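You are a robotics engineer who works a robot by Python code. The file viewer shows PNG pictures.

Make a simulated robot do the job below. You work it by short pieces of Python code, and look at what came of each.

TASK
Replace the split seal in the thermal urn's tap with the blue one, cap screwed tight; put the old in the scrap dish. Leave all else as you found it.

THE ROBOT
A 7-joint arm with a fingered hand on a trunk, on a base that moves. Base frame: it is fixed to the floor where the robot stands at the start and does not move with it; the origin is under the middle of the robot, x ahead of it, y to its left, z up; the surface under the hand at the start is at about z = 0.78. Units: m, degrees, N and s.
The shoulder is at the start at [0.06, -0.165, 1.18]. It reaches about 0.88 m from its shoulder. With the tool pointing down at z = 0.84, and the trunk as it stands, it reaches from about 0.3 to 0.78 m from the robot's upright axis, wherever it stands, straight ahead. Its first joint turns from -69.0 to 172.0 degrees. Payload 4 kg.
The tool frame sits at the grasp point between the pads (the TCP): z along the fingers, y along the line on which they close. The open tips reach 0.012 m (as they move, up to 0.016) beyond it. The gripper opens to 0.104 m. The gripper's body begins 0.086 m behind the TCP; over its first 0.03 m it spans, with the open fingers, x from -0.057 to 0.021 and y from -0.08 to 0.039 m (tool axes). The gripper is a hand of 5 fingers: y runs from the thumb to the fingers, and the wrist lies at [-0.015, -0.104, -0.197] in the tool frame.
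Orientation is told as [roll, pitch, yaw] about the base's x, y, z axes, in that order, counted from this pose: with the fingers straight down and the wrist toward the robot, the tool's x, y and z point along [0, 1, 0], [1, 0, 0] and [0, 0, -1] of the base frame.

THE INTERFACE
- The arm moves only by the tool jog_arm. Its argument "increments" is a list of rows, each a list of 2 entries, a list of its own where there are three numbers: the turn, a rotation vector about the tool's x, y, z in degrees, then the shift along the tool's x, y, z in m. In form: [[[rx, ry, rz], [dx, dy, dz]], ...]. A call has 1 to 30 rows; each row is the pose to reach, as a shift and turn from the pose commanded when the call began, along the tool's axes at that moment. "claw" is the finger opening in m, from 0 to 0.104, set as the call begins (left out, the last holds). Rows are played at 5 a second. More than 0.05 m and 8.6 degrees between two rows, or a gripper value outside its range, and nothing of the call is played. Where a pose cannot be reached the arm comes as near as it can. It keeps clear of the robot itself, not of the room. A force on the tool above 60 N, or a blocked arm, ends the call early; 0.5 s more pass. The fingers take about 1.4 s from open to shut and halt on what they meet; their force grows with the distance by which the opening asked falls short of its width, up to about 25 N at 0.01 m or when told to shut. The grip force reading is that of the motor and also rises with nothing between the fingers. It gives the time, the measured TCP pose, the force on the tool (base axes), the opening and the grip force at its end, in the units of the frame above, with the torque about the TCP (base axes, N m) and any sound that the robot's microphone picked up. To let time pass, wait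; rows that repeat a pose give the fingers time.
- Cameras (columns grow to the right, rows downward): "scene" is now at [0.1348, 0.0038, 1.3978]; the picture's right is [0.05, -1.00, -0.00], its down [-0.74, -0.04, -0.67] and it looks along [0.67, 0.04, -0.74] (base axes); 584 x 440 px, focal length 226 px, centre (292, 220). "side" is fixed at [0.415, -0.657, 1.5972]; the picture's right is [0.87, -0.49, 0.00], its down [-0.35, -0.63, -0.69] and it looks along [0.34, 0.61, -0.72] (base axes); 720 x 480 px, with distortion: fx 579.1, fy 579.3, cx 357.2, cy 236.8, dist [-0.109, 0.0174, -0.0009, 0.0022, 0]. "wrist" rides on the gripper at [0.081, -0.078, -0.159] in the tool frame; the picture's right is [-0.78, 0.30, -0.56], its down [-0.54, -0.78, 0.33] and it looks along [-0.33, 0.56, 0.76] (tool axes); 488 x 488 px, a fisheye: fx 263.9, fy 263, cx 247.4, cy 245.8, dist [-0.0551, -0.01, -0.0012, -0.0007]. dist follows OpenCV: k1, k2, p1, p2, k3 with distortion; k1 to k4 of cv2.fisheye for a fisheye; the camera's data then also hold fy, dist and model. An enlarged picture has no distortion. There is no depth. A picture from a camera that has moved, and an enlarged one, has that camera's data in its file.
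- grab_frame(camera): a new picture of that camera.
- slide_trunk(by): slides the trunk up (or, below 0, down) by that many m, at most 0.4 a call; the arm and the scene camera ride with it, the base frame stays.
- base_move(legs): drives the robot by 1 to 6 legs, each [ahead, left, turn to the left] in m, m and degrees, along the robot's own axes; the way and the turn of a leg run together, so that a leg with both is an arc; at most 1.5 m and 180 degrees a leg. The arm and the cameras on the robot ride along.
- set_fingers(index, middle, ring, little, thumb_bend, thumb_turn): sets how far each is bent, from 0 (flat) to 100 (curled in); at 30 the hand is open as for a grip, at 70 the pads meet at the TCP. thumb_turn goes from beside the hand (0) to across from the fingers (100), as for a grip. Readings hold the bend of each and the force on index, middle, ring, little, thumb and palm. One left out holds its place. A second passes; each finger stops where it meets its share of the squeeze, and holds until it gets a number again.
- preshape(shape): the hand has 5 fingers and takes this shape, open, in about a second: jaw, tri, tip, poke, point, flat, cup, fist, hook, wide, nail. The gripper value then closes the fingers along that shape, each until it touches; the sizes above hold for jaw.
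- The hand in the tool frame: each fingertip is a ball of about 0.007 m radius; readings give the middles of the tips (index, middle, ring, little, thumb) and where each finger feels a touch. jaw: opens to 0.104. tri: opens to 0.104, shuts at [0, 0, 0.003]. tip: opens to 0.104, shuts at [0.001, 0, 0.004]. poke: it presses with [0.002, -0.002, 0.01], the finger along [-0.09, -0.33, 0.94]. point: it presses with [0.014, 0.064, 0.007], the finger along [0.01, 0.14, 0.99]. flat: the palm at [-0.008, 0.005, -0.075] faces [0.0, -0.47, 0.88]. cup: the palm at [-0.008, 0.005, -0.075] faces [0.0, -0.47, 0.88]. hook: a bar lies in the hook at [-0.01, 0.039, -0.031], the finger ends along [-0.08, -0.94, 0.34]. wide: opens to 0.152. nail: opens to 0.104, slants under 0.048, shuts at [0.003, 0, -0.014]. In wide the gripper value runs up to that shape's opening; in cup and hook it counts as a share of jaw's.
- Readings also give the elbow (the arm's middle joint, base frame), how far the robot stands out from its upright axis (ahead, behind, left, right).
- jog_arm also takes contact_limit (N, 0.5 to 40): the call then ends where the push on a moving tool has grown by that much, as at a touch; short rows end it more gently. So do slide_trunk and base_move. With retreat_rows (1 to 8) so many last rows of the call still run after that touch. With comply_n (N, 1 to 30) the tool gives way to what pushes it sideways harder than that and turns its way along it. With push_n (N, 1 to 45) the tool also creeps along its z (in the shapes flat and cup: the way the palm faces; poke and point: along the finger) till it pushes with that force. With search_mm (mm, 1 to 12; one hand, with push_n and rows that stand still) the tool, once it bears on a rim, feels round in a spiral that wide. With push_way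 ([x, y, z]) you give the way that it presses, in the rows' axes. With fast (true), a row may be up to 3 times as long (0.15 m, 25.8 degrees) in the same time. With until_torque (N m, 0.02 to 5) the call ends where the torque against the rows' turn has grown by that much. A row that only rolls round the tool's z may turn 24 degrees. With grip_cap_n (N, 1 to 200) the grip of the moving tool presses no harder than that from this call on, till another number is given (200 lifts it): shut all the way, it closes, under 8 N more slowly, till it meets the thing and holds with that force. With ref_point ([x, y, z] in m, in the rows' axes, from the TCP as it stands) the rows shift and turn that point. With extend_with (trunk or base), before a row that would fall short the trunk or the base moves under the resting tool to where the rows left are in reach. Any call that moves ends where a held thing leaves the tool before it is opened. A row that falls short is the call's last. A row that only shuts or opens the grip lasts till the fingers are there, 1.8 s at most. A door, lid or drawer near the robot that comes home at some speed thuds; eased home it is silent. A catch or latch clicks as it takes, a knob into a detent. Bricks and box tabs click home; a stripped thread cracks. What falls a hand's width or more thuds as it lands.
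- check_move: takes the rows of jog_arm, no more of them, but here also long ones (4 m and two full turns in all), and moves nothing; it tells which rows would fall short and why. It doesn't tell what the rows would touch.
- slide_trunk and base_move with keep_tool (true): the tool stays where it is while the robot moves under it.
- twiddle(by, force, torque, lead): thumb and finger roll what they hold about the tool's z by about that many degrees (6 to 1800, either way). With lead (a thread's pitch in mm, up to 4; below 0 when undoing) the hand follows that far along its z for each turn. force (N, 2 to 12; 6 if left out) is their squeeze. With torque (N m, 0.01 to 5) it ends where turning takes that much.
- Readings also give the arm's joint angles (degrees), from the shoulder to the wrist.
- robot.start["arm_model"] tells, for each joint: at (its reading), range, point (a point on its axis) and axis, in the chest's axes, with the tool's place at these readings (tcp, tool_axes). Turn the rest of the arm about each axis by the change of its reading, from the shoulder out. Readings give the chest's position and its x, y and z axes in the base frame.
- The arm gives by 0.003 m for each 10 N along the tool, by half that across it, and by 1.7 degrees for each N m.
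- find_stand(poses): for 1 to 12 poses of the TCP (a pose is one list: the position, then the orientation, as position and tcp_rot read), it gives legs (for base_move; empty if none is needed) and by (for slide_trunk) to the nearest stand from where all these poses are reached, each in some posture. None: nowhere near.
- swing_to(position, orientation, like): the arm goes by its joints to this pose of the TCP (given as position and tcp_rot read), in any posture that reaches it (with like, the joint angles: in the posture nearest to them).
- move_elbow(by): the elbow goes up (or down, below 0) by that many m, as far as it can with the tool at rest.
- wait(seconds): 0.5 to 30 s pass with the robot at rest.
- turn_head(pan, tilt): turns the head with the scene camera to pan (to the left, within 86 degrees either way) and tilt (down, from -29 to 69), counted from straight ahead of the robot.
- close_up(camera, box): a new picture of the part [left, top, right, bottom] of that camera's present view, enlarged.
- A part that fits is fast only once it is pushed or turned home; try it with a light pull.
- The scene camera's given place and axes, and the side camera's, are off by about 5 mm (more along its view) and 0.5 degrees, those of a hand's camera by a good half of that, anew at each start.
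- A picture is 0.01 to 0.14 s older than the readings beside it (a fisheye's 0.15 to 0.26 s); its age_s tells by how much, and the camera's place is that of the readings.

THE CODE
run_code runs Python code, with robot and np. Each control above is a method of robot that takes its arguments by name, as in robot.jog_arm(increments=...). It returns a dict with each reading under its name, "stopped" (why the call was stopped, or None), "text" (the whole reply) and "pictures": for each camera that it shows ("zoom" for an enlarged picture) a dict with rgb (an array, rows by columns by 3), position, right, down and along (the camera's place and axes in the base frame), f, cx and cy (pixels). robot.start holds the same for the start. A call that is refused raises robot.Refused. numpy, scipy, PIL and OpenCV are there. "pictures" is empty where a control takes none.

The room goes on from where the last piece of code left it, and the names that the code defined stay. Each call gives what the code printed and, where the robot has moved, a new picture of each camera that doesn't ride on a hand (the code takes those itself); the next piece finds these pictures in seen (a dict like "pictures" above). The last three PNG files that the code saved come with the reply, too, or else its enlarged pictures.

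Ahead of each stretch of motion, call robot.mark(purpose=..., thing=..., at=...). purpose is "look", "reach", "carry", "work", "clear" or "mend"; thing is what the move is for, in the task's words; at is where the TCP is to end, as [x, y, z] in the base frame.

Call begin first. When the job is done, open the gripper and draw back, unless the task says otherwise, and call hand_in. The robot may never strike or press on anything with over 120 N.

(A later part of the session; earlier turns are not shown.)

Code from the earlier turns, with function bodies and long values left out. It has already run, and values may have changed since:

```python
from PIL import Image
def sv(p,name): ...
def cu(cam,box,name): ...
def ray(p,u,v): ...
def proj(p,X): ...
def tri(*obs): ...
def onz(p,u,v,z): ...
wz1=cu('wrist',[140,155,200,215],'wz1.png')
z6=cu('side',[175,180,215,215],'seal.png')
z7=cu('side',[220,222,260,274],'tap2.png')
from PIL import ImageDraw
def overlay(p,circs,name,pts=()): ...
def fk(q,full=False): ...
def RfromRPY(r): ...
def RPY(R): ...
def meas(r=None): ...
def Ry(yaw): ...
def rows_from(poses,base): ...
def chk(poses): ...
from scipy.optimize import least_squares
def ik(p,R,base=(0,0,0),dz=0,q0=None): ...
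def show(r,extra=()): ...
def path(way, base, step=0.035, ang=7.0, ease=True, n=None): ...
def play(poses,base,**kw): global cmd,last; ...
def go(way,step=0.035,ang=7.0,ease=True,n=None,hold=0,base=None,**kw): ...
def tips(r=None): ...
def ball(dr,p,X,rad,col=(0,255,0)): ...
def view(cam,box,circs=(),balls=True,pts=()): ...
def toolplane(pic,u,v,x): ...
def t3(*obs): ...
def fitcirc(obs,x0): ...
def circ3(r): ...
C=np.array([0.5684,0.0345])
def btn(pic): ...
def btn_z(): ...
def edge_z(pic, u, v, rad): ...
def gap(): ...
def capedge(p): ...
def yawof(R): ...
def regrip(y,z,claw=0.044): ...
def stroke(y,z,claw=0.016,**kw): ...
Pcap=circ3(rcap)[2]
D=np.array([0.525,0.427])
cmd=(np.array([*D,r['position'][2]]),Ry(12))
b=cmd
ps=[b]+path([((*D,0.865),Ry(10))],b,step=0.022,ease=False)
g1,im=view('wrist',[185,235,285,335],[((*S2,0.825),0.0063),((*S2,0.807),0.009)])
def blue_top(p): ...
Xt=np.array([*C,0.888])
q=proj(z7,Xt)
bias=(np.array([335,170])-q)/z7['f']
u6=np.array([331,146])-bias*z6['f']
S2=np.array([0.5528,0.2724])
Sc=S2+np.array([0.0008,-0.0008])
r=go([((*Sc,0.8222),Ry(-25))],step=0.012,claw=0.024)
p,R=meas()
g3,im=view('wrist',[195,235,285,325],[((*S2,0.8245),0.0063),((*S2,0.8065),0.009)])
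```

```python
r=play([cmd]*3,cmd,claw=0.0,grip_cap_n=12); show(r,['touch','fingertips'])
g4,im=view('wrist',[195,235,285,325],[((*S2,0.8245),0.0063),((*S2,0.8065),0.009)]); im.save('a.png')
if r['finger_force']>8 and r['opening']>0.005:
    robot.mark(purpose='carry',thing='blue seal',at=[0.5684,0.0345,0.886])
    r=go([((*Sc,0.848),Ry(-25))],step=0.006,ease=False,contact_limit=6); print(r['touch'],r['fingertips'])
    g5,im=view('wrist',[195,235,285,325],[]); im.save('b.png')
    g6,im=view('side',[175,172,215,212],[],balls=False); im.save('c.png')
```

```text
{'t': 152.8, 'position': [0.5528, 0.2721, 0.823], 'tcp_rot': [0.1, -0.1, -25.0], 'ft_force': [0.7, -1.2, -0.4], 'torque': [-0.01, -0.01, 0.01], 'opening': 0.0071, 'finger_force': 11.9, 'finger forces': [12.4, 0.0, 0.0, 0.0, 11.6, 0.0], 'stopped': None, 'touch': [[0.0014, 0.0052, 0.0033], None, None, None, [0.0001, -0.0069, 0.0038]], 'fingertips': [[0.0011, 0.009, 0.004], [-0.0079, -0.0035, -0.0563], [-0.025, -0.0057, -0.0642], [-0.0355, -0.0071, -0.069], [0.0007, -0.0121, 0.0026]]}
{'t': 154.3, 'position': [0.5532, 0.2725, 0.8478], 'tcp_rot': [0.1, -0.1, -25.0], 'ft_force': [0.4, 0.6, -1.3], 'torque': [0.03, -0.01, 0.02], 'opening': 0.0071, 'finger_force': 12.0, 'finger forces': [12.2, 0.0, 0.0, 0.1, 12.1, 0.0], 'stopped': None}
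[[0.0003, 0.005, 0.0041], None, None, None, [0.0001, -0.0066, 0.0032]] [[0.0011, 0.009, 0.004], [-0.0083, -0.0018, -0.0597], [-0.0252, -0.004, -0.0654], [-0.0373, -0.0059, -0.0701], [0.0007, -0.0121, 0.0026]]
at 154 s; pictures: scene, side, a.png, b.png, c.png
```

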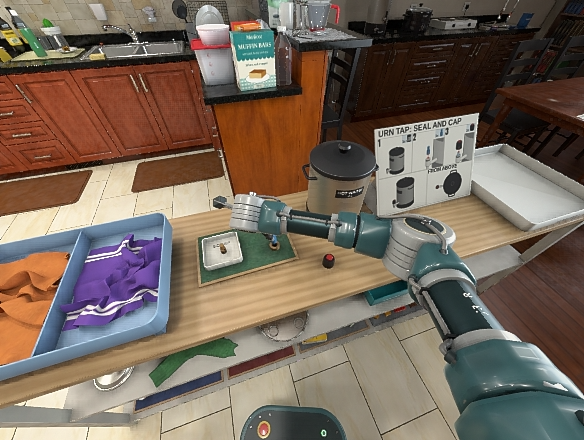

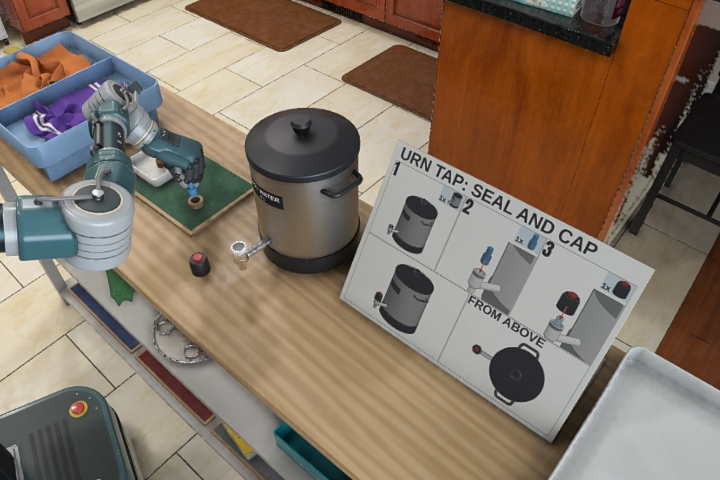

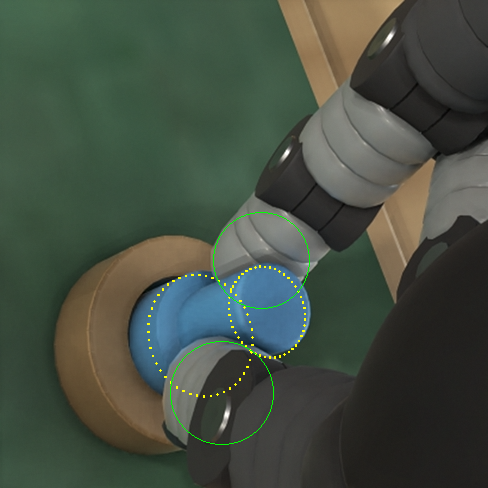

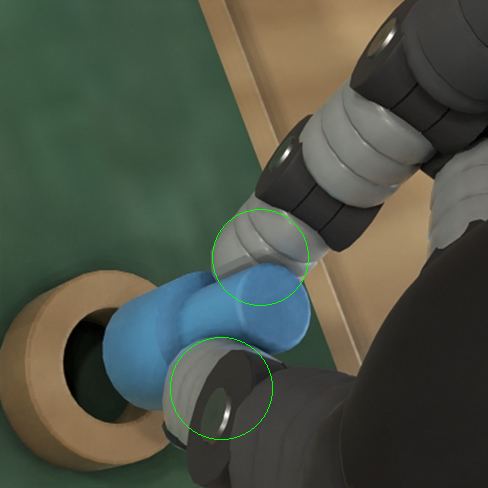

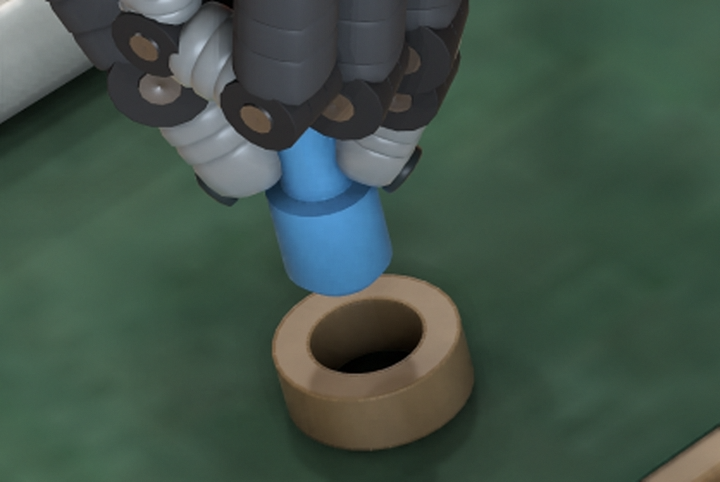

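```python
r=go([((0.551,0.235,0.895),Ry(-30)),((0.555,0.11,0.93),Ry(-48)),((*C,0.926),Ry(-56)),((*C,0.916),Ry(-56))],step=0.03)
print(r['touch'],r['fingertips'])
def toolcirc(pic,circs,name=None):
    p,R=meas(); im=Image.fromarray(np.asarray(pic['rgb']).astype(np.uint8)).copy(); dr=ImageDraw.Draw(im)
    for c,rad in circs:
        for a in np.linspace(0,2*np.pi,49):
            q=proj(pic,p+R@(np.array(c)+rad*np.array([np.cos(a),np.sin(a),0]))); dr.ellipse([q[0]-.8,q[1]-.8,q[0]+.8,q[1]+.8],fill=(255,255,0))
    return im
h1=robot.close_up(camera='wrist',box=[190,250,270,330])['pictures']['zoom']; sv(h1,'a.png')
h2=gap(); sv(h2,'b.png')
h3=robot.close_up(camera='scene',box=[338,208,372,242])['pictures']['zoom']; sv(h3,'c.png')
rhov=r
```

```text
{'t': 157.1, 'position': [0.5678, 0.0358, 0.9164], 'tcp_rot': [0.1, 0.1, -56.0], 'ft_force': [-0.3, 0.1, -0.2], 'torque': [-0.03, 0.02, -0.01], 'opening': 0.0071, 'finger_force': 11.9, 'finger forces': [12.0, 0.0, 0.0, 0.1, 12.1, 0.0], 'stopped': None}
[[0.0012, 0.0043, 0.0037], None, None, None, [-0.0002, -0.0071, 0.0034]] [[0.0011, 0.009, 0.004], [-0.0083, -0.0018, -0.0597], [-0.0252, -0.004, -0.0654], [-0.0373, -0.0059, -0.0701], [0.0007, -0.0121, 0.0026]]
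at 157 s; pictures: scene, side, a.png, b.png, c.png
```

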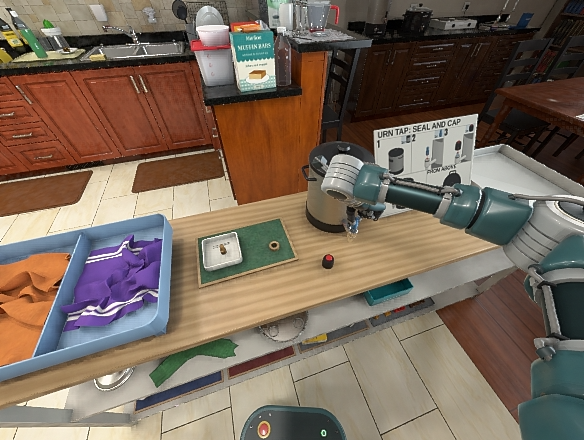

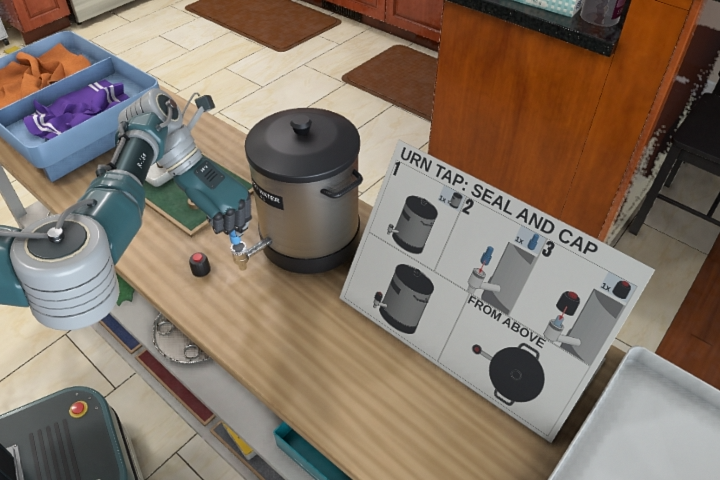

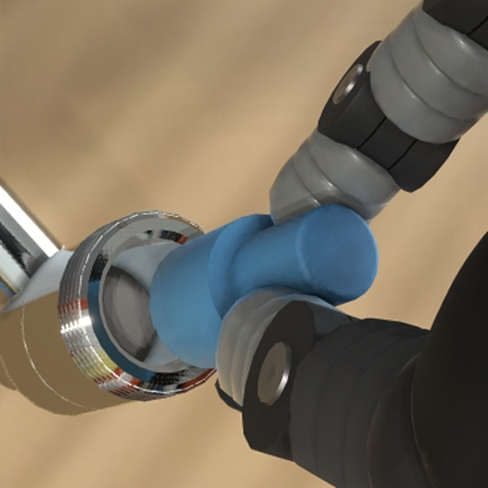

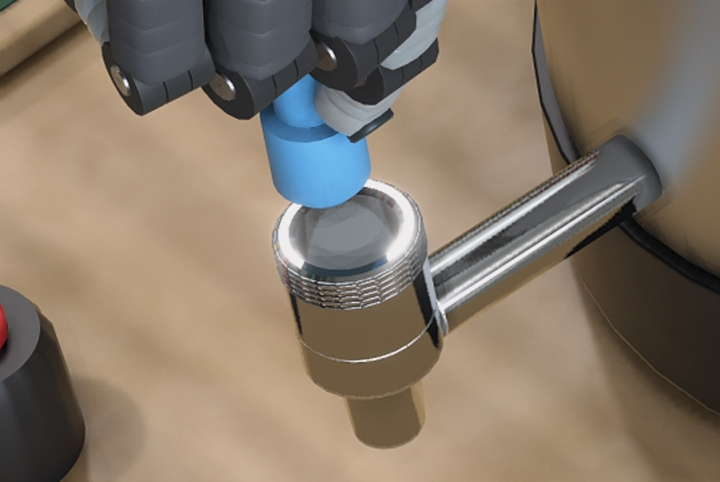

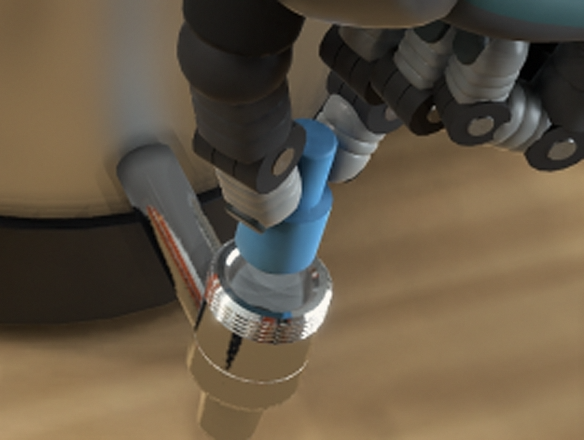

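```python
from scipy import ndimage
def shifted(p,X,uv):
    q=dict(p); d=np.array(uv)-proj(p,X); q['cx']=p['cx']+d[0]; q['cy']=p['cy']+d[1]; return q
N=np.array([*C,0.8716])
H1=shifted(h1,N,(159,304)); H2=shifted(h2,N,(350,232)); H3=shifted(h3,N,(271,279))
def bluemask(p):
    a=np.asarray(p['rgb']).astype(int); m=(a[...,2]-a[...,0]>45)&(a[...,2]>70)
    lab,n=ndimage.label(m); s=ndimage.sum(m,lab,range(1,n+1)); return lab==1+np.argmax(s)
Bt,e=tri((H1,207,302),(H2,323,171),(H3,277,245)); print('bottom',Bt,e,Bt-N)
Tp,e=tri((H1,339,255),(H3,314,138)); print('top',Tp,e,Tp-Bt)
ims=[overlay(H,[(N,0.0135),(Bt,0.009),(Tp,0.006)],None) for H in (H1,H2,H3)]
im=Image.new('RGB',(1300,488)); im.paste(ims[0],(0,0)); im.paste(ims[1].crop((150,0,560,482)),(488,0)); im.paste(ims[2].crop((80,0,480,440)),(900,0)); im.save('a.png')
```

```text
bottom [0.5663 0.0363 0.887 ] [0.0004639453374502328, 0.0003441299010335228, 0.000562180212428498] [-0.0021  0.0018  0.0154]
top [0.5668 0.0354 0.9212] [0.0004944479624688504, 0.000494447962468863] [ 0.0005 -0.0009  0.0342]
at 157 s; pictures: a.png
```

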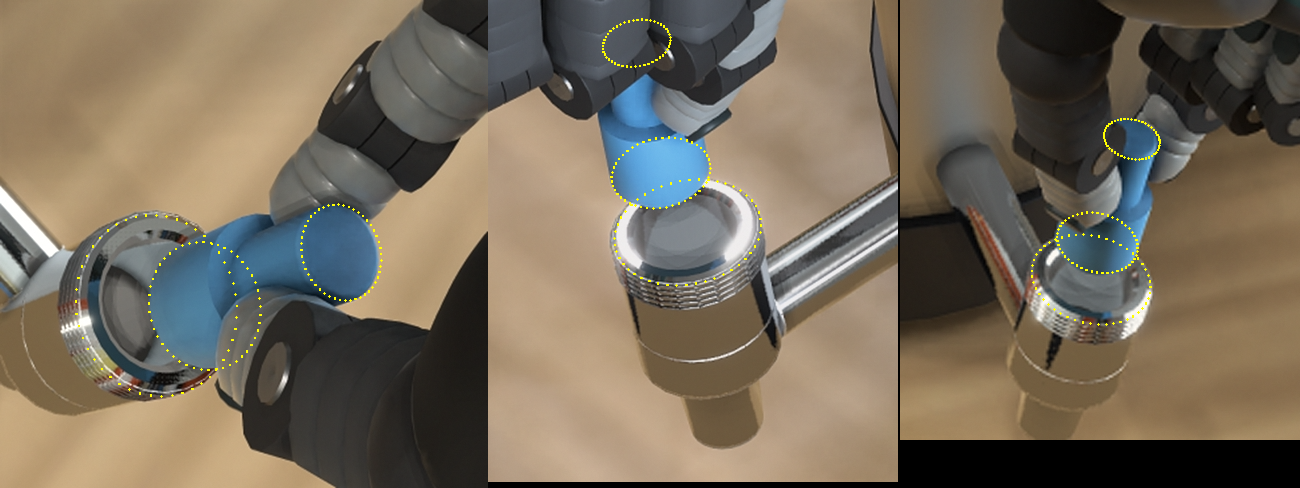

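```python
Ci=np.array([0.5703,0.0331])
r=go([((*Ci,0.904),Ry(-56))],step=0.006,ease=False)
def align():
    h1=robot.close_up(camera='wrist',box=[190,250,270,330])['pictures']['zoom']
    h2=gap(); h3=robot.close_up(camera='scene',box=[338,208,372,242])['pictures']['zoom']
    return h1,h2,h3
def triple(ims,name):
    ims=[i if isinstance(i,Image.Image) else Image.fromarray(np.asarray(i['rgb']).astype(np.uint8)) for i in ims]
    im=Image.new('RGB',(1300,488)); im.paste(ims[0],(0,0)); im.paste(ims[1].crop((150,0,560,482)),(488,0)); im.paste(ims[2].crop((80,0,480,440)),(900,0)); im.save(name)
i1,i2,i3=align()
p,R=meas(); p0,R0h=meas(rhov); Bn=p+R@(R0h.T@(Bt-p0)); print(Bn-N)
def same(pn,po,Po): 
    q=dict(pn); q['cx']=pn['cx']+Po['cx']-po['cx']; q['cy']=pn['cy']+Po['cy']-po['cy']; return q
I=[same(i1,h1,H1),same(i2,h2,H2),same(i3,h3,H3)]
triple([overlay(H,[(N,0.0135),((*C,Bn[2]),0.009)],None) for H in I],'a.png')
```

```text
{'t': 158.2, 'position': [0.57, 0.0337, 0.9041], 'tcp_rot': [0.1, 0.0, -55.7], 'ft_force': [0.1, -0.1, 0.0], 'torque': [-0.01, 0.0, 0.0], 'opening': 0.0071, 'finger_force': 12.4, 'finger forces': [12.0, 0.0, 0.1, 0.1, 12.0, 0.1], 'stopped': None}
[ 0.0001 -0.0003  0.0031]
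at 158 s; pictures: scene, side, a.png
```

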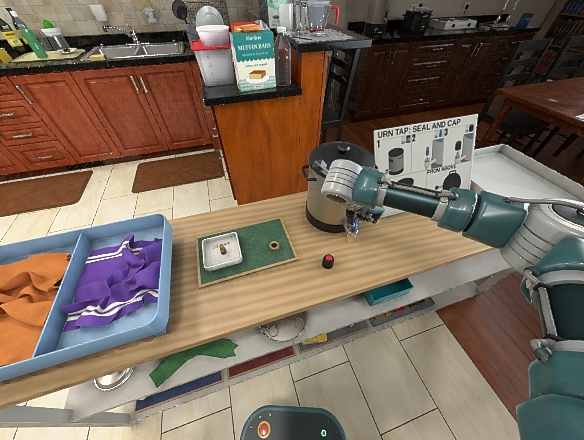

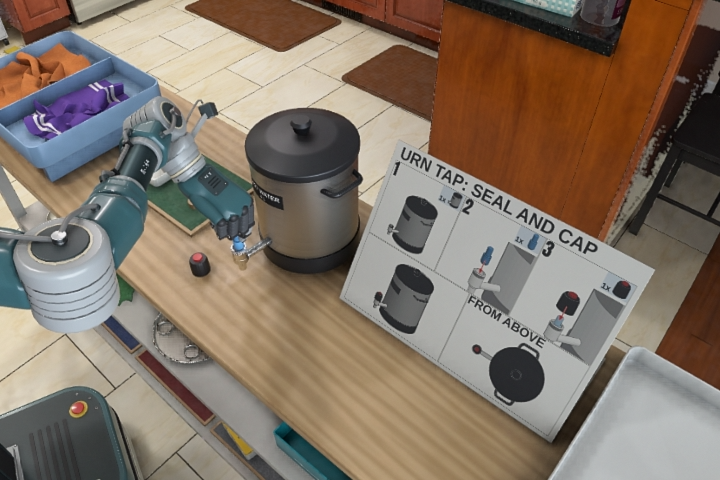

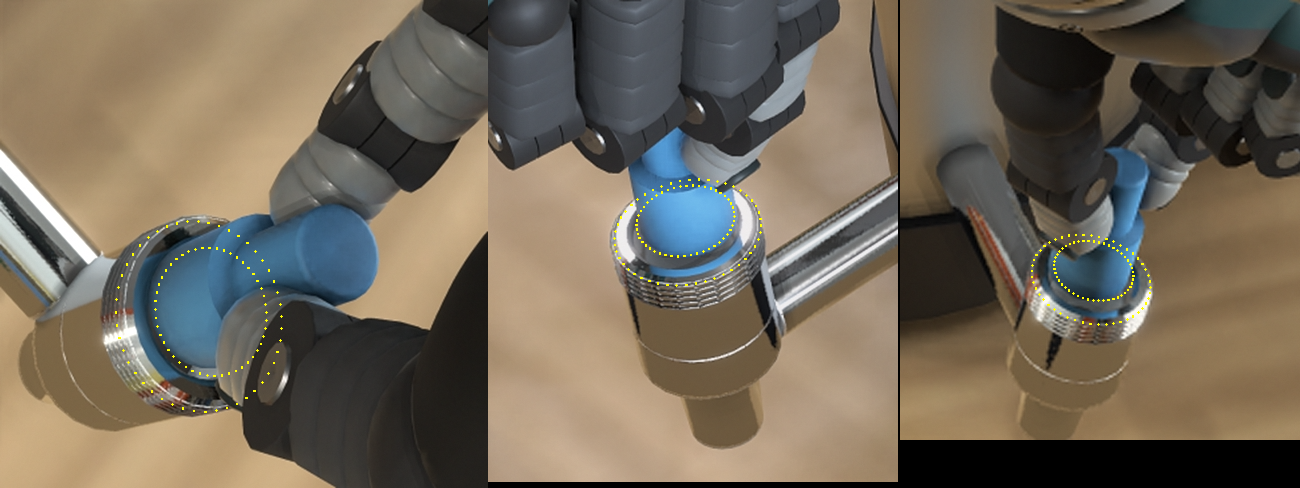

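```python
robot.mark(purpose='work',thing='blue seal',at=[0.570,0.0335,0.884])
r=go([((0.5699,0.0334,0.882),Ry(-56))],step=0.0025,ease=False,contact_limit=5); print(r['text'])
i1,i2,i3=align(); I=[same(i1,h1,H1),same(i2,h2,H2),same(i3,h3,H3)]
triple([overlay(H,[((*C,0.888),0.006)],None) for H in I],'a.png')
```

```text
{'t': 159.5, 'position': [0.5689, 0.0332, 0.9016], 'tcp_rot': [0.0, 0.0, -55.7], 'ft_force': [-0.1, -1.1, -0.2], 'torque': [0.04, 0.02, -0.01], 'opening': 0.0076, 'finger_force': 11.8, 'finger forces': [12.2, 0.0, 0.1, 0.0, 12.1, 0.0], 'stopped': "stopped in row 4: the force on the tool changed by as much as was asked; the commanded pose now lies on the row's line, as far along as the tool got"}
t: 159.5
position: [0.5689, 0.0332, 0.9016]
tcp_rot: [0.0, 0.0, -55.7]
ft_force: [-0.1, -1.1, -0.2]
torque: [0.04, 0.02, -0.01]
opening: 0.0076
finger_force: 11.8
shape: tip
bend: [68.0, 100.0, 100.0, 100.0, 66.0, 100.0]
finger forces: [12.2, 0.0, 0.1, 0.0, 12.1, 0.0]
fingertips: [[0.0011, 0.009, 0.004], [-0.0083, -0.0018, -0.0597], [-0.0252, -0.004, -0.0654], [-0.0373, -0.0059, -0.0701], [0.0007, -0.0121, 0.0026]]
touch: [[0.0016, 0.0052, 0.0035], -, -, -, [0.0006, -0.0072, 0.0031]]
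joint angles: [81.9, 36.4, -92.2, 98.8, 49.7, -101.9, 117.1]
elbow: [0.3321, -0.1623, 1.1373]
joints allow a turn about the tool's z of: [70.0, -260.0]
trunk travel left (down, up): [-0.672, 0.238]
robot x, y, heading: [-0.0087, 0.1877, -0.0]
stands out: [0.619, 0.24, 0.24, 0.419]
chest position: [-0.007, 0.188, 1.1772]
chest axes: [[1.0, 0.0006, -0.003], [-0.0006, 1.0, 0.0023], [0.003, -0.0023, 1.0]]
head pan, tilt: [3.0, 47.5]
stopped in row 4: the force on the tool changed by as much as was asked; the commanded pose now lies on the row's line, as far along as the tool got
at 159 s; pictures: scene, side, a.png
```

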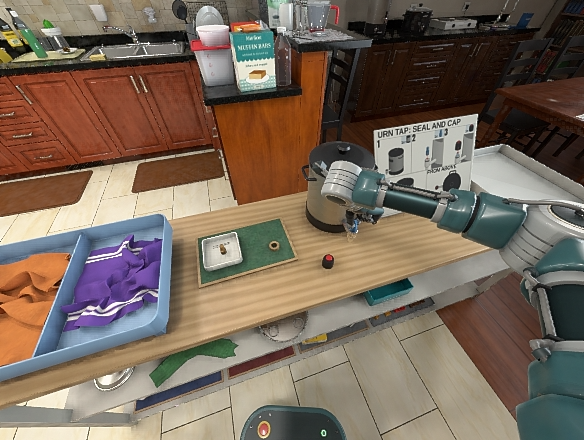

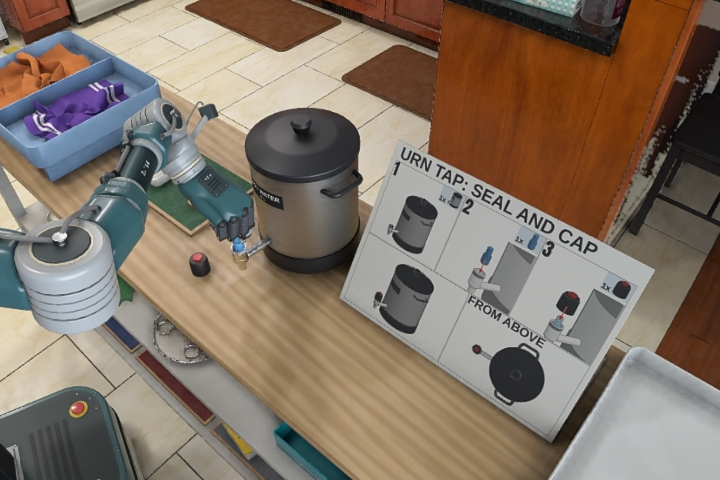

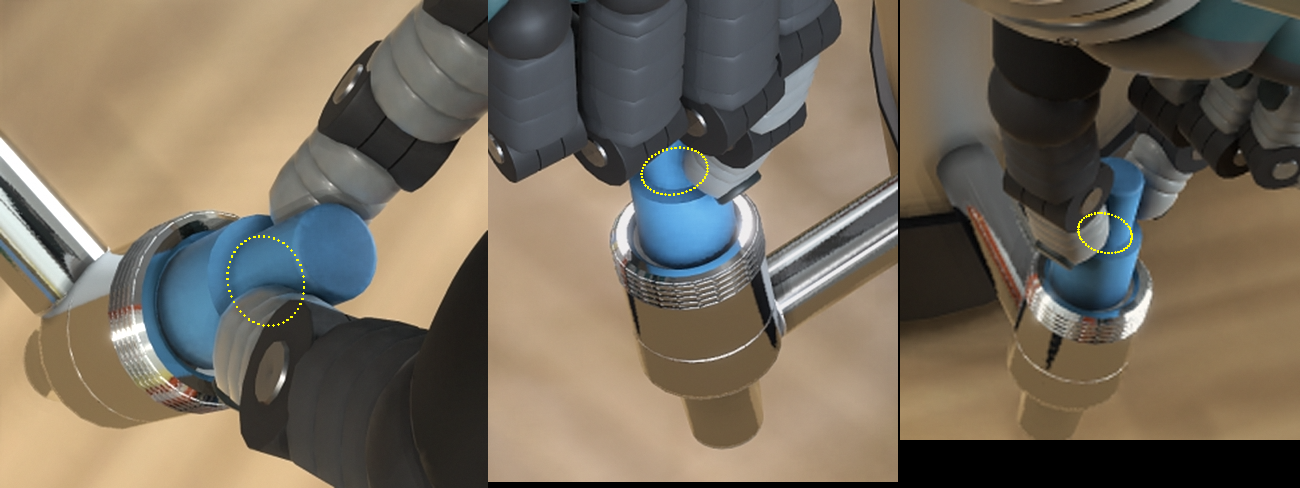

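```python
Z0=[[0,0,0],[0,0,0]]
r=robot.jog_arm(increments=[Z0]*10,push_n=6,search_mm=3); last=r; cmd=meas(); print(r['text'])
i1,i2,i3=align(); I=[same(i1,h1,H1),same(i2,h2,H2),same(i3,h3,H3)]
triple([overlay(H,[((*C,0.888),0.006)],None) for H in I],'a.png')
```

```text
t: 177.5
position: [0.5694, 0.03, 0.8847]
tcp_rot: [0.2, 0.1, -55.7]
ft_force: [-1.2, 1.5, 3.6]
mean force: [-0.65, -0.55, 3.59]
torque: [0.02, 0.05, -0.06]
opening: 0.0076
finger_force: 11.8
shape: tip
bend: [69.0, 100.0, 100.0, 100.0, 66.0, 100.0]
finger forces: [11.4, 0.0, 0.1, 0.0, 13.8, 0.1]
fingertips: [[0.0017, 0.0083, 0.0039], [-0.0083, -0.0018, -0.0597], [-0.0252, -0.004, -0.0654], [-0.0373, -0.0059, -0.0701], [-0.0002, -0.014, 0.003]]
touch: [[0.0011, 0.0039, 0.0044], -, -, -, [-0.0003, -0.0094, 0.0055]]
joint angles: [78.4, 36.7, -90.2, 98.4, 46.7, -101.6, 116.3]
elbow: [0.3255, -0.1667, 1.1155]
joints allow a turn about the tool's z of: [70.0, -260.0]
the tool went since the first touch: [-0.0003, -0.0021, -0.0003]
trunk travel left (down, up): [-0.672, 0.238]
robot x, y, heading: [-0.0087, 0.1877, -0.0]
stands out: [0.619, 0.24, 0.24, 0.419]
chest position: [-0.0078, 0.1883, 1.177]
chest axes: [[1.0, 0.0005, -0.0025], [-0.0005, 1.0, 0.0019], [0.0025, -0.0019, 1.0]]
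head pan, tilt: [3.0, 47.5]
at 178 s; pictures: scene, side, a.png
```

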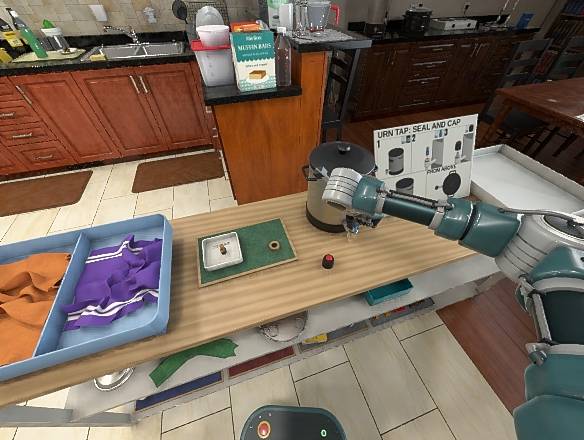

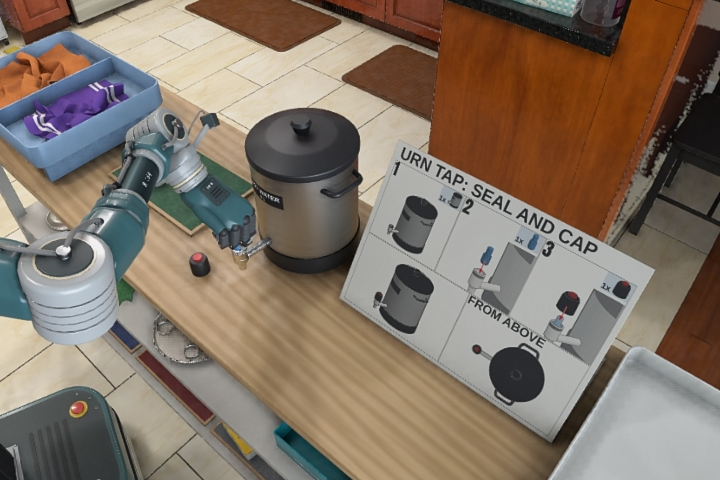

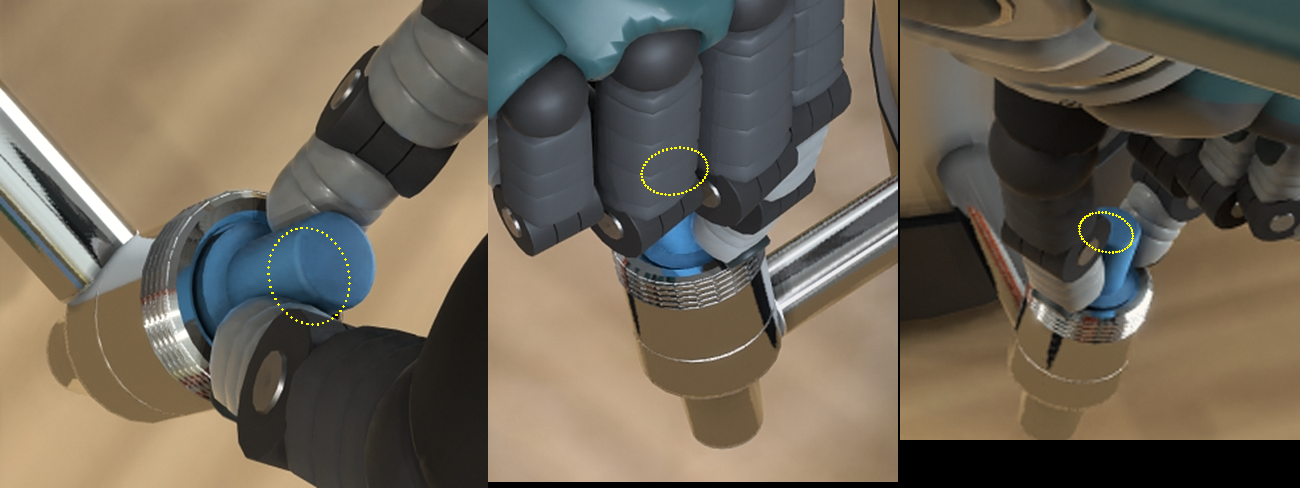

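```python
robot.mark(purpose='clear',thing='blue seal',at=[0.5684,0.0345,0.912])
b=cmd; t0=(b[0]+np.array([0,0.001,0.002]),b[1])
ps=[t0,t0]+path([((*C,0.914),Ry(-50))],t0,step=0.012,ease=False)
r=play(ps,b,claw=0.028); show(r)
i1,i2,i3=align(); I=[same(i1,h1,H1),same(i2,h2,H2),same(i3,h3,H3)]
triple([overlay(H,[((*C,0.888),0.006)],None) for H in I],'a.png')
sv(i2,'b.png')
```

```text
{'t': 179.0, 'position': [0.5672, 0.0342, 0.9136], 'tcp_rot': [-0.3, -0.1, -50.1], 'ft_force': [-0.2, 0.1, -0.8], 'torque': [0.0, -0.01, -0.04], 'opening': 0.0281, 'finger_force': 0.1, 'finger forces': [0.0, 0.0, 0.1, 0.0, 0.0, 0.0], 'stopped': None}
at 179 s; pictures: scene, side, a.png, b.png
```

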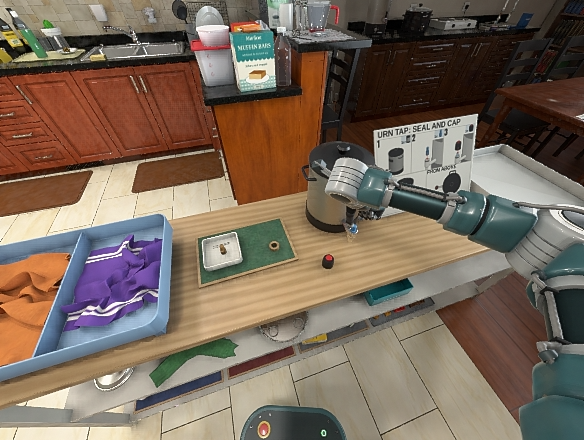

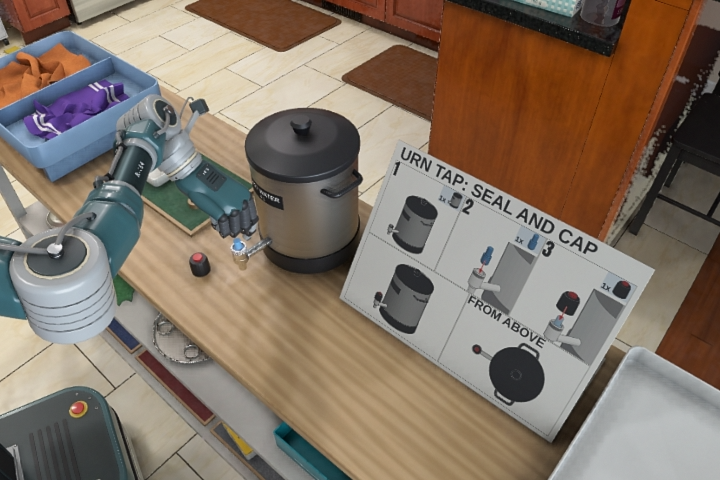

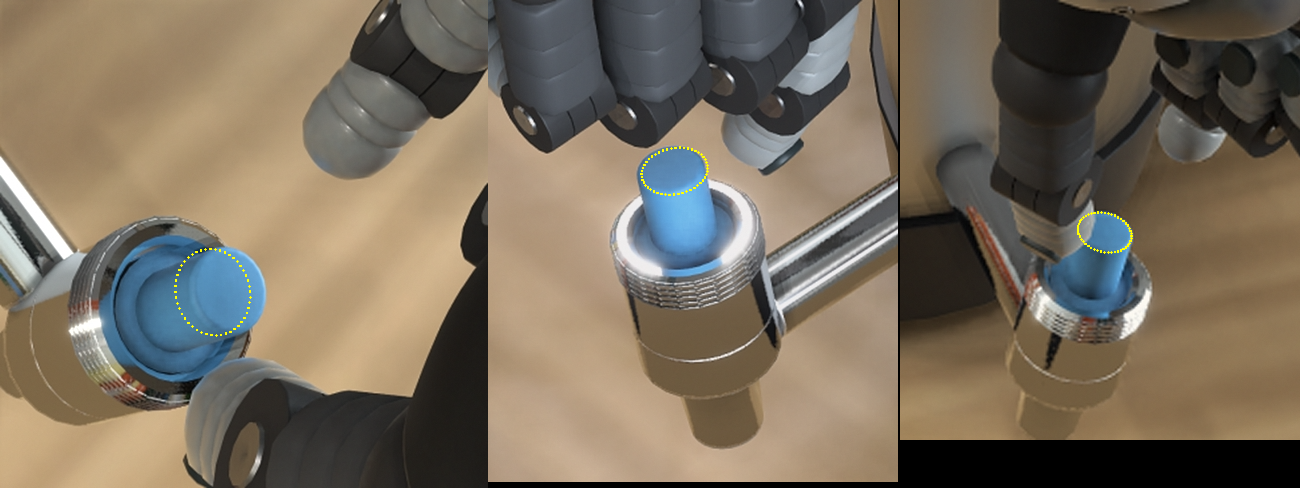

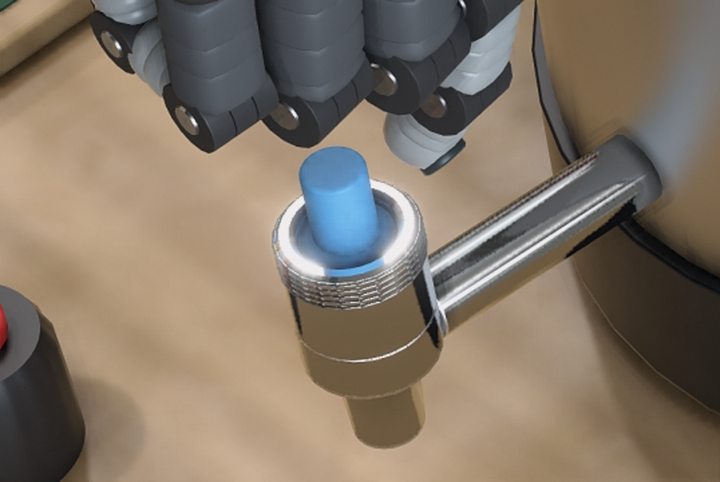

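```python
robot.mark(purpose='reach',thing='cap of the tap',at=[0.5043,0.1034,0.7985])
Pc=Pcap[:2].copy()
r=go([((0.53,0.075,0.912),Ry(-36)),((*Pc,0.885),Ry(-26))],step=0.03)
last=robot.preshape(shape='tri')
r=go([((*Pc,0.838),Ry(-24))],step=0.025,claw=0.052); print(r['fingertips'])
j1,im=view('wrist',[175,225,305,355],[((*Pc,0.8145),0.009),((*Pc,0.777),0.0175)]); im.save('a.png')
j2,im=view('side',[175,235,225,285],[((*Pc,0.8145),0.009),((*Pc,0.777),0.0175)],balls=False); im.save('b.png')
c_,ar=btn(j1); print(c_,[onz(j1,*c_,z) for z in (0.812,0.814,0.816)])
```

```text
{'t': 180.7, 'position': [0.5042, 0.1035, 0.8837], 'tcp_rot': [-0.2, -0.2, -26.4], 'ft_force': [-0.3, 0.4, 0.6], 'torque': [0.02, 0.01, -0.02], 'opening': 0.0284, 'finger_force': 0.0, 'finger forces': [0.0, 0.0, 0.0, 0.0, 0.0, 0.1], 'stopped': None}
{'t': 182.9, 'position': [0.5036, 0.1031, 0.8367], 'tcp_rot': [-0.3, 0.3, -24.3], 'ft_force': [-0.3, 0.1, 0.3], 'torque': [-0.02, 0.01, 0.04], 'opening': 0.0532, 'finger_force': 4.9, 'finger forces': [0.1, 0.0, 0.0, 0.0, 0.0, 0.0], 'stopped': None}
[[0.0086, 0.0341, 0.0045], [-0.0074, 0.0345, 0.0037], [-0.0254, -0.0068, -0.0554], [-0.0356, -0.0085, -0.0617], [-0.0001, -0.033, 0.0028]]
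[197.697  258.9903] [array([0.5045, 0.1046, 0.812 ]), array([0.5041, 0.1057, 0.814 ]), array([0.5037, 0.1069, 0.816 ])]
at 183 s; pictures: scene, side, a.png, b.png
```

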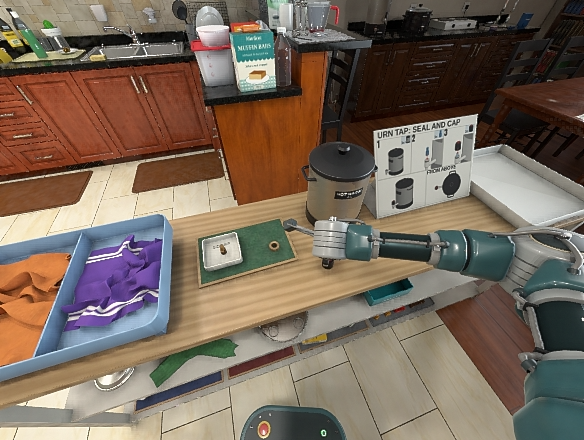

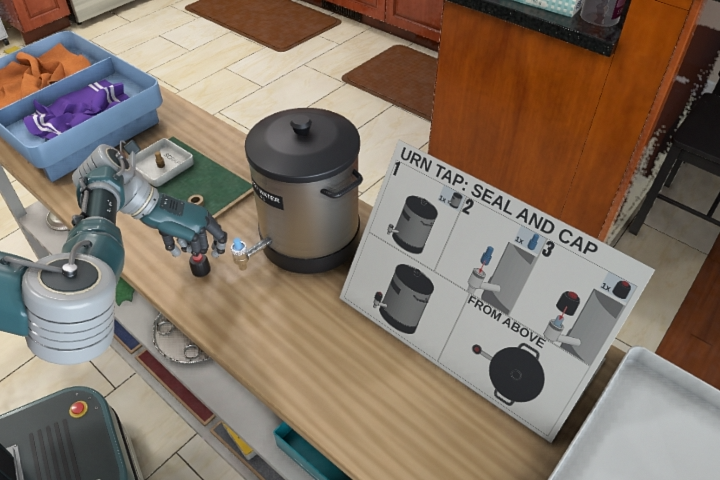

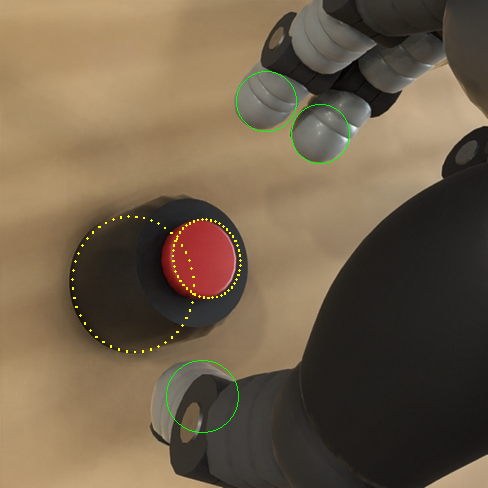

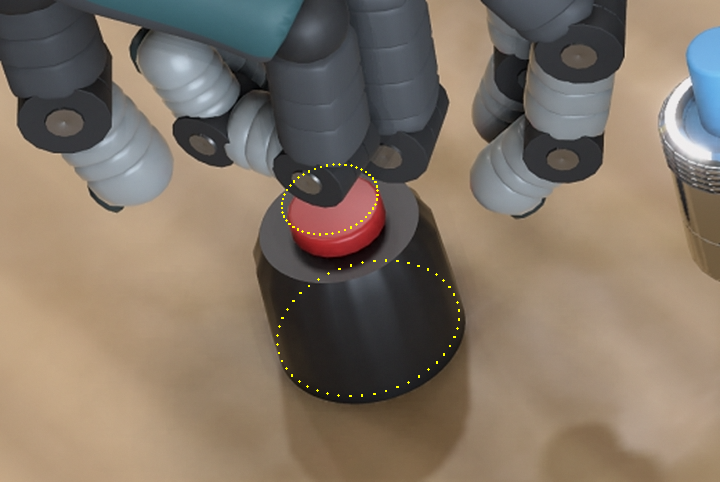

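```python
Pg=np.array([0.5047,0.1042])
r=go([((*Pg,0.7992),Ry(-24))],step=0.015,claw=0.048)
r=play([cmd]*2,cmd,claw=0.016,grip_cap_n=200); show(r,['touch']); print(circ3(r))
rgc=r
if r['finger_force']>10 and sum(t is not None for t in r['touch'])>=3:
    robot.mark(purpose='carry',thing='cap of the tap',at=[0.5684,0.0345,0.888])
    r=go([((*Pg,0.89),Ry(-24)),((0.53,0.075,0.928),Ry(-24)),((*C,0.93),Ry(-23)),((*C,0.918),Ry(-22))],step=0.028)
    print(r['touch'],circ3(r))
    k1=robot.close_up(camera='wrist',box=[180,235,290,345])['pictures']['zoom']; sv(k1,'a.png')
    k2=robot.close_up(camera='side',box=[215,210,265,265])['pictures']['zoom']; sv(k2,'b.png')
    k3=robot.close_up(camera='scene',box=[338,208,372,242])['pictures']['zoom']; sv(k3,'c.png')
```

```text
{'t': 184.4, 'position': [0.505, 0.105, 0.7974], 'tcp_rot': [-0.3, 0.3, -24.3], 'ft_force': [0.5, 0.3, -0.8], 'torque': [0.03, -0.01, 0.0], 'opening': 0.0482, 'finger_force': 0.1, 'finger forces': [0.1, 0.1, 0.0, 0.1, 0.1, 0.0], 'stopped': None}
{'t': 185.9, 'position': [0.5048, 0.1051, 0.7975], 'tcp_rot': [-0.3, 0.3, -24.3], 'ft_force': [0.2, -0.8, 0.0], 'torque': [0.02, -0.01, -0.02], 'opening': 0.0255, 'finger_force': 24.8, 'finger forces': [10.6, 12.6, 0.0, 0.0, 22.5, 0.1], 'stopped': None, 'touch': [[0.0072, 0.0157, 0.0038], [-0.0078, 0.0174, 0.0038], None, None, [-0.0002, -0.0161, 0.0029]]}
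(array([-0.0021,  0.0011]), np.float64(0.01729141032699246), array([0.505 , 0.1028, 0.7975]))
{'t': 188.6, 'position': [0.5668, 0.0347, 0.9186], 'tcp_rot': [-0.1, -0.4, -22.3], 'ft_force': [0.3, 0.5, -0.6], 'torque': [0.02, 0.01, 0.0], 'opening': 0.0253, 'finger_force': 22.4, 'finger forces': [9.5, 11.8, 0.1, 0.1, 21.2, 0.0], 'stopped': None}
[[0.0066, 0.0154, 0.0041], [-0.0082, 0.0169, 0.0037], None, None, [-0.0005, -0.0153, 0.0034]] (array([-0.0023,  0.0013]), np.float64(0.01668677437030441), array([0.5671, 0.0321, 0.9186]))
at 189 s; pictures: scene, side, a.png, b.png, c.png
```

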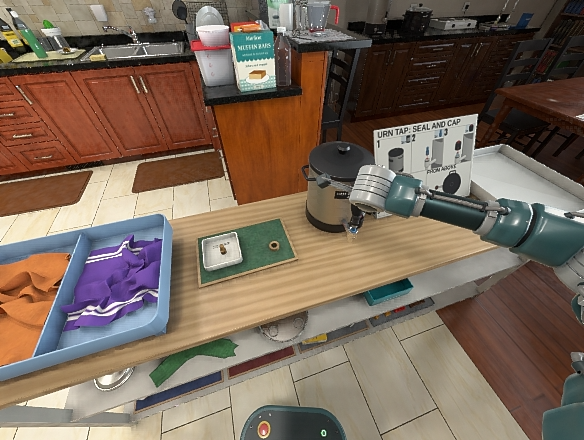

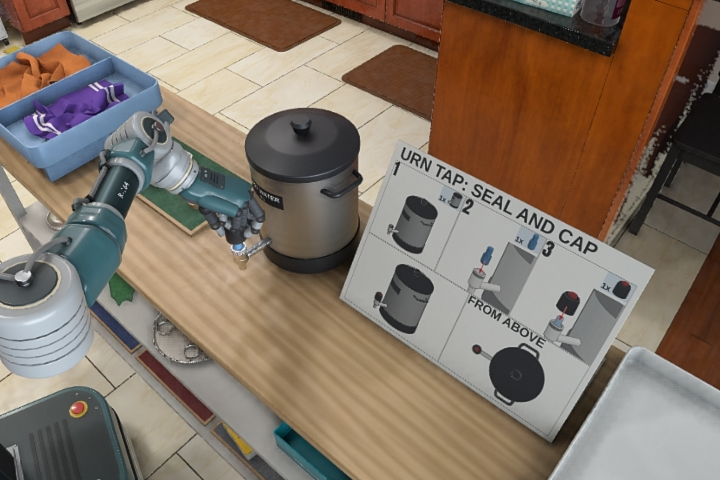

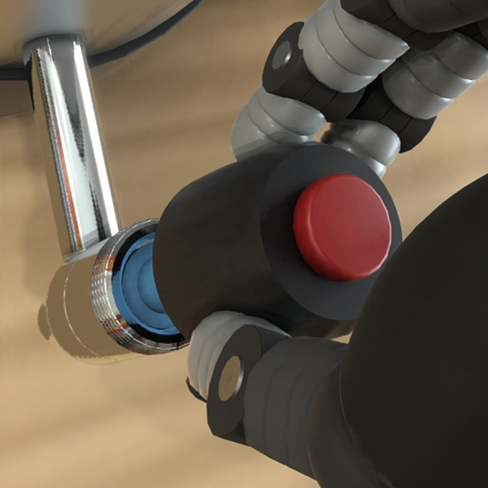

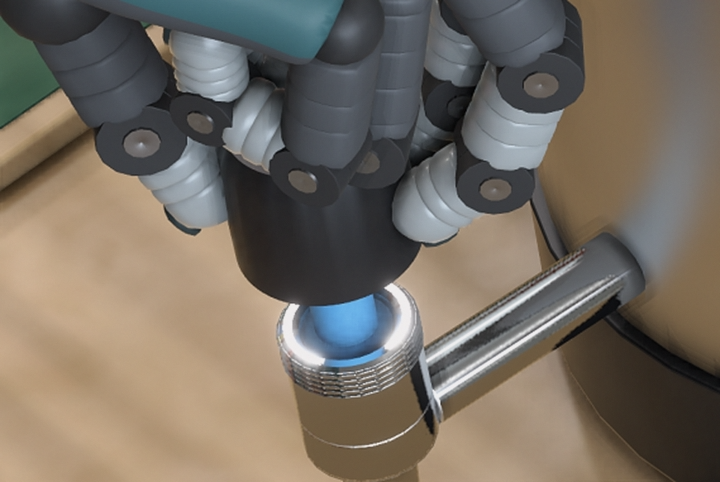

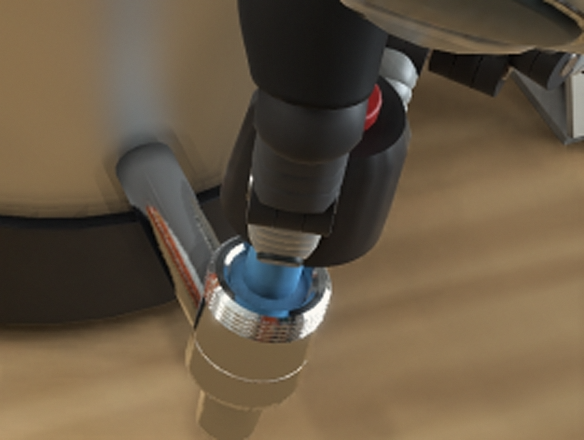

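```python
def rimres(x,obs,rad):
    out=[]
    for p_,pts in obs:
        for u,v in pts:
            X=onz(p_,u,v,x[2]); out.append((np.hypot(*(X[:2]-x[:2]))-rad)*1000)
    return out
def sideb(p):
    q=dict(p); d=(np.array([350,232])-proj(h2,N))/h2['f']*p['f']; q['cx']=p['cx']+d[0]; q['cy']=p['cy']+d[1]; return q
# reference: cap screwed on, first picture
Z7=sideb(z7); s=least_squares(lambda x:rimres([*C,x[0]],[(Z7,[(260,285),(275,313),(310,329),(345,331),(390,321),(425,299),(448,265)])],x[1]),[0.862,0.0175]); print('ref z,r',s.x,np.round(s.fun,2))
rc=s.x[1]
K2=sideb(k2); K3=shifted(k3,N,(270,279)); K1=shifted(k1,N,(162,285))
obs=[(K2,[(237,262),(250,284),(280,300),(320,305),(360,298),(395,281),(417,255)]),(K1,[(153,255),(158,222),(160,290),(175,322)]),(K3,[(340,265),(365,257),(378,238)])]
s=least_squares(lambda x:rimres(x,obs,rc),[*C,0.897]); Cb=s.x; print(Cb,Cb-N,np.round(s.fun,2))
c_,ar=btn(k1); print('btn',onz(K1,349,226,Cb[2]+0.038))
ims=[overlay(H,[(N,0.0135),(Cb,rc),(Cb+[0,0,0.038],0.009)],None) for H in (K1,K2,K3)]
triple(ims,'a.png')
```

```text
ref z,r [0.8643 0.0182] [ 0.01  0.77  0.54  0.08 -0.23 -0.56 -0.62]
[0.5676 0.0321 0.8989] [-0.0008 -0.0024  0.0273] [-0.    0.22 -0.01 -0.15 -0.11  0.15 -0.16  0.1   0.44 -0.46 -0.45  0.29
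  0.58 -0.62]
btn [0.567  0.0337 0.9369]
at 189 s; pictures: a.png
```

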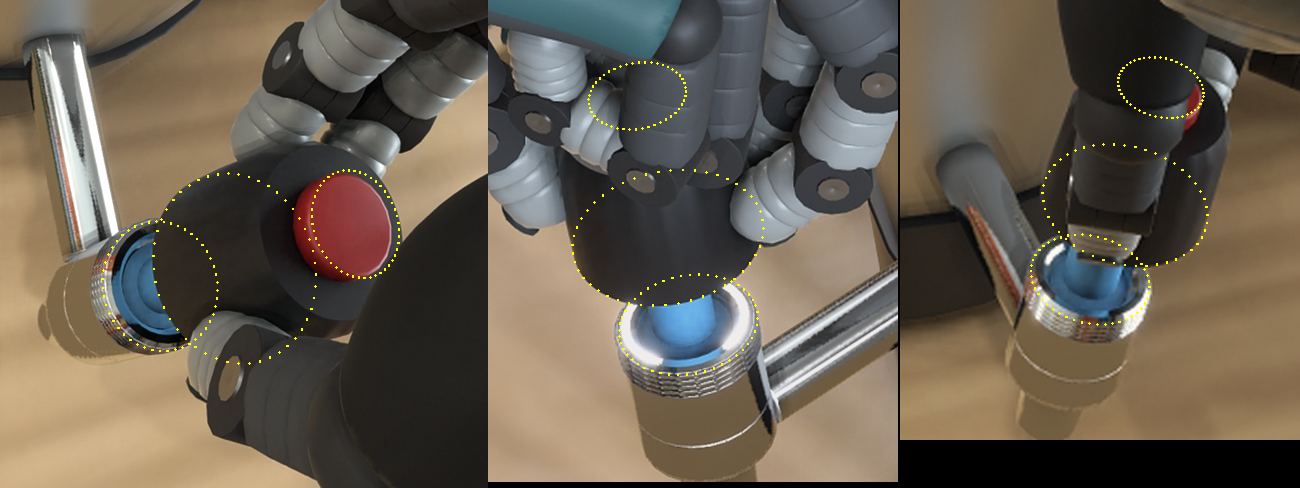

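```python
Cc=np.array([0.5691,0.0368])
b=cmd
ps=path([((*Cc,0.908),Ry(-21))],b,n=2,ease=False)+path([((*Cc,0.884),Ry(-21))],(np.array([*Cc,0.908]),Ry(-21)),step=0.003,ease=False)
r=play(ps,b,contact_limit=4); show(r); print(r['touch'],circ3(r))
g=gap(); print(capedge(g)); sv(g,'a.png')
k1=robot.close_up(camera='wrist',box=[180,235,290,345])['pictures']['zoom']; sv(k1,'b.png')
```

```text
{'t': 191.2, 'position': [0.5681, 0.0361, 0.8882], 'tcp_rot': [-0.2, -0.3, -21.5], 'ft_force': [0.6, -0.7, 0.3], 'torque': [-0.05, -0.04, -0.01], 'opening': 0.0252, 'finger_force': 23.4, 'finger forces': [9.6, 12.4, 0.1, 0.0, 21.2, 0.0], 'stopped': "stopped in row 10: the force on the tool changed by as much as was asked; the commanded pose now lies on the row's line, as far along as the tool got"}
[[0.0072, 0.0141, 0.0031], [-0.0073, 0.0175, 0.0038], None, None, [-0.0009, -0.0154, 0.0031]] (array([-0.0035,  0.0012]), np.float64(0.01677024113245387), array([0.5679, 0.0324, 0.8882]))
(np.float64(313.1856417693981), np.float64(0.8652359939016716))
at 191 s; pictures: scene, side, a.png, b.png
```

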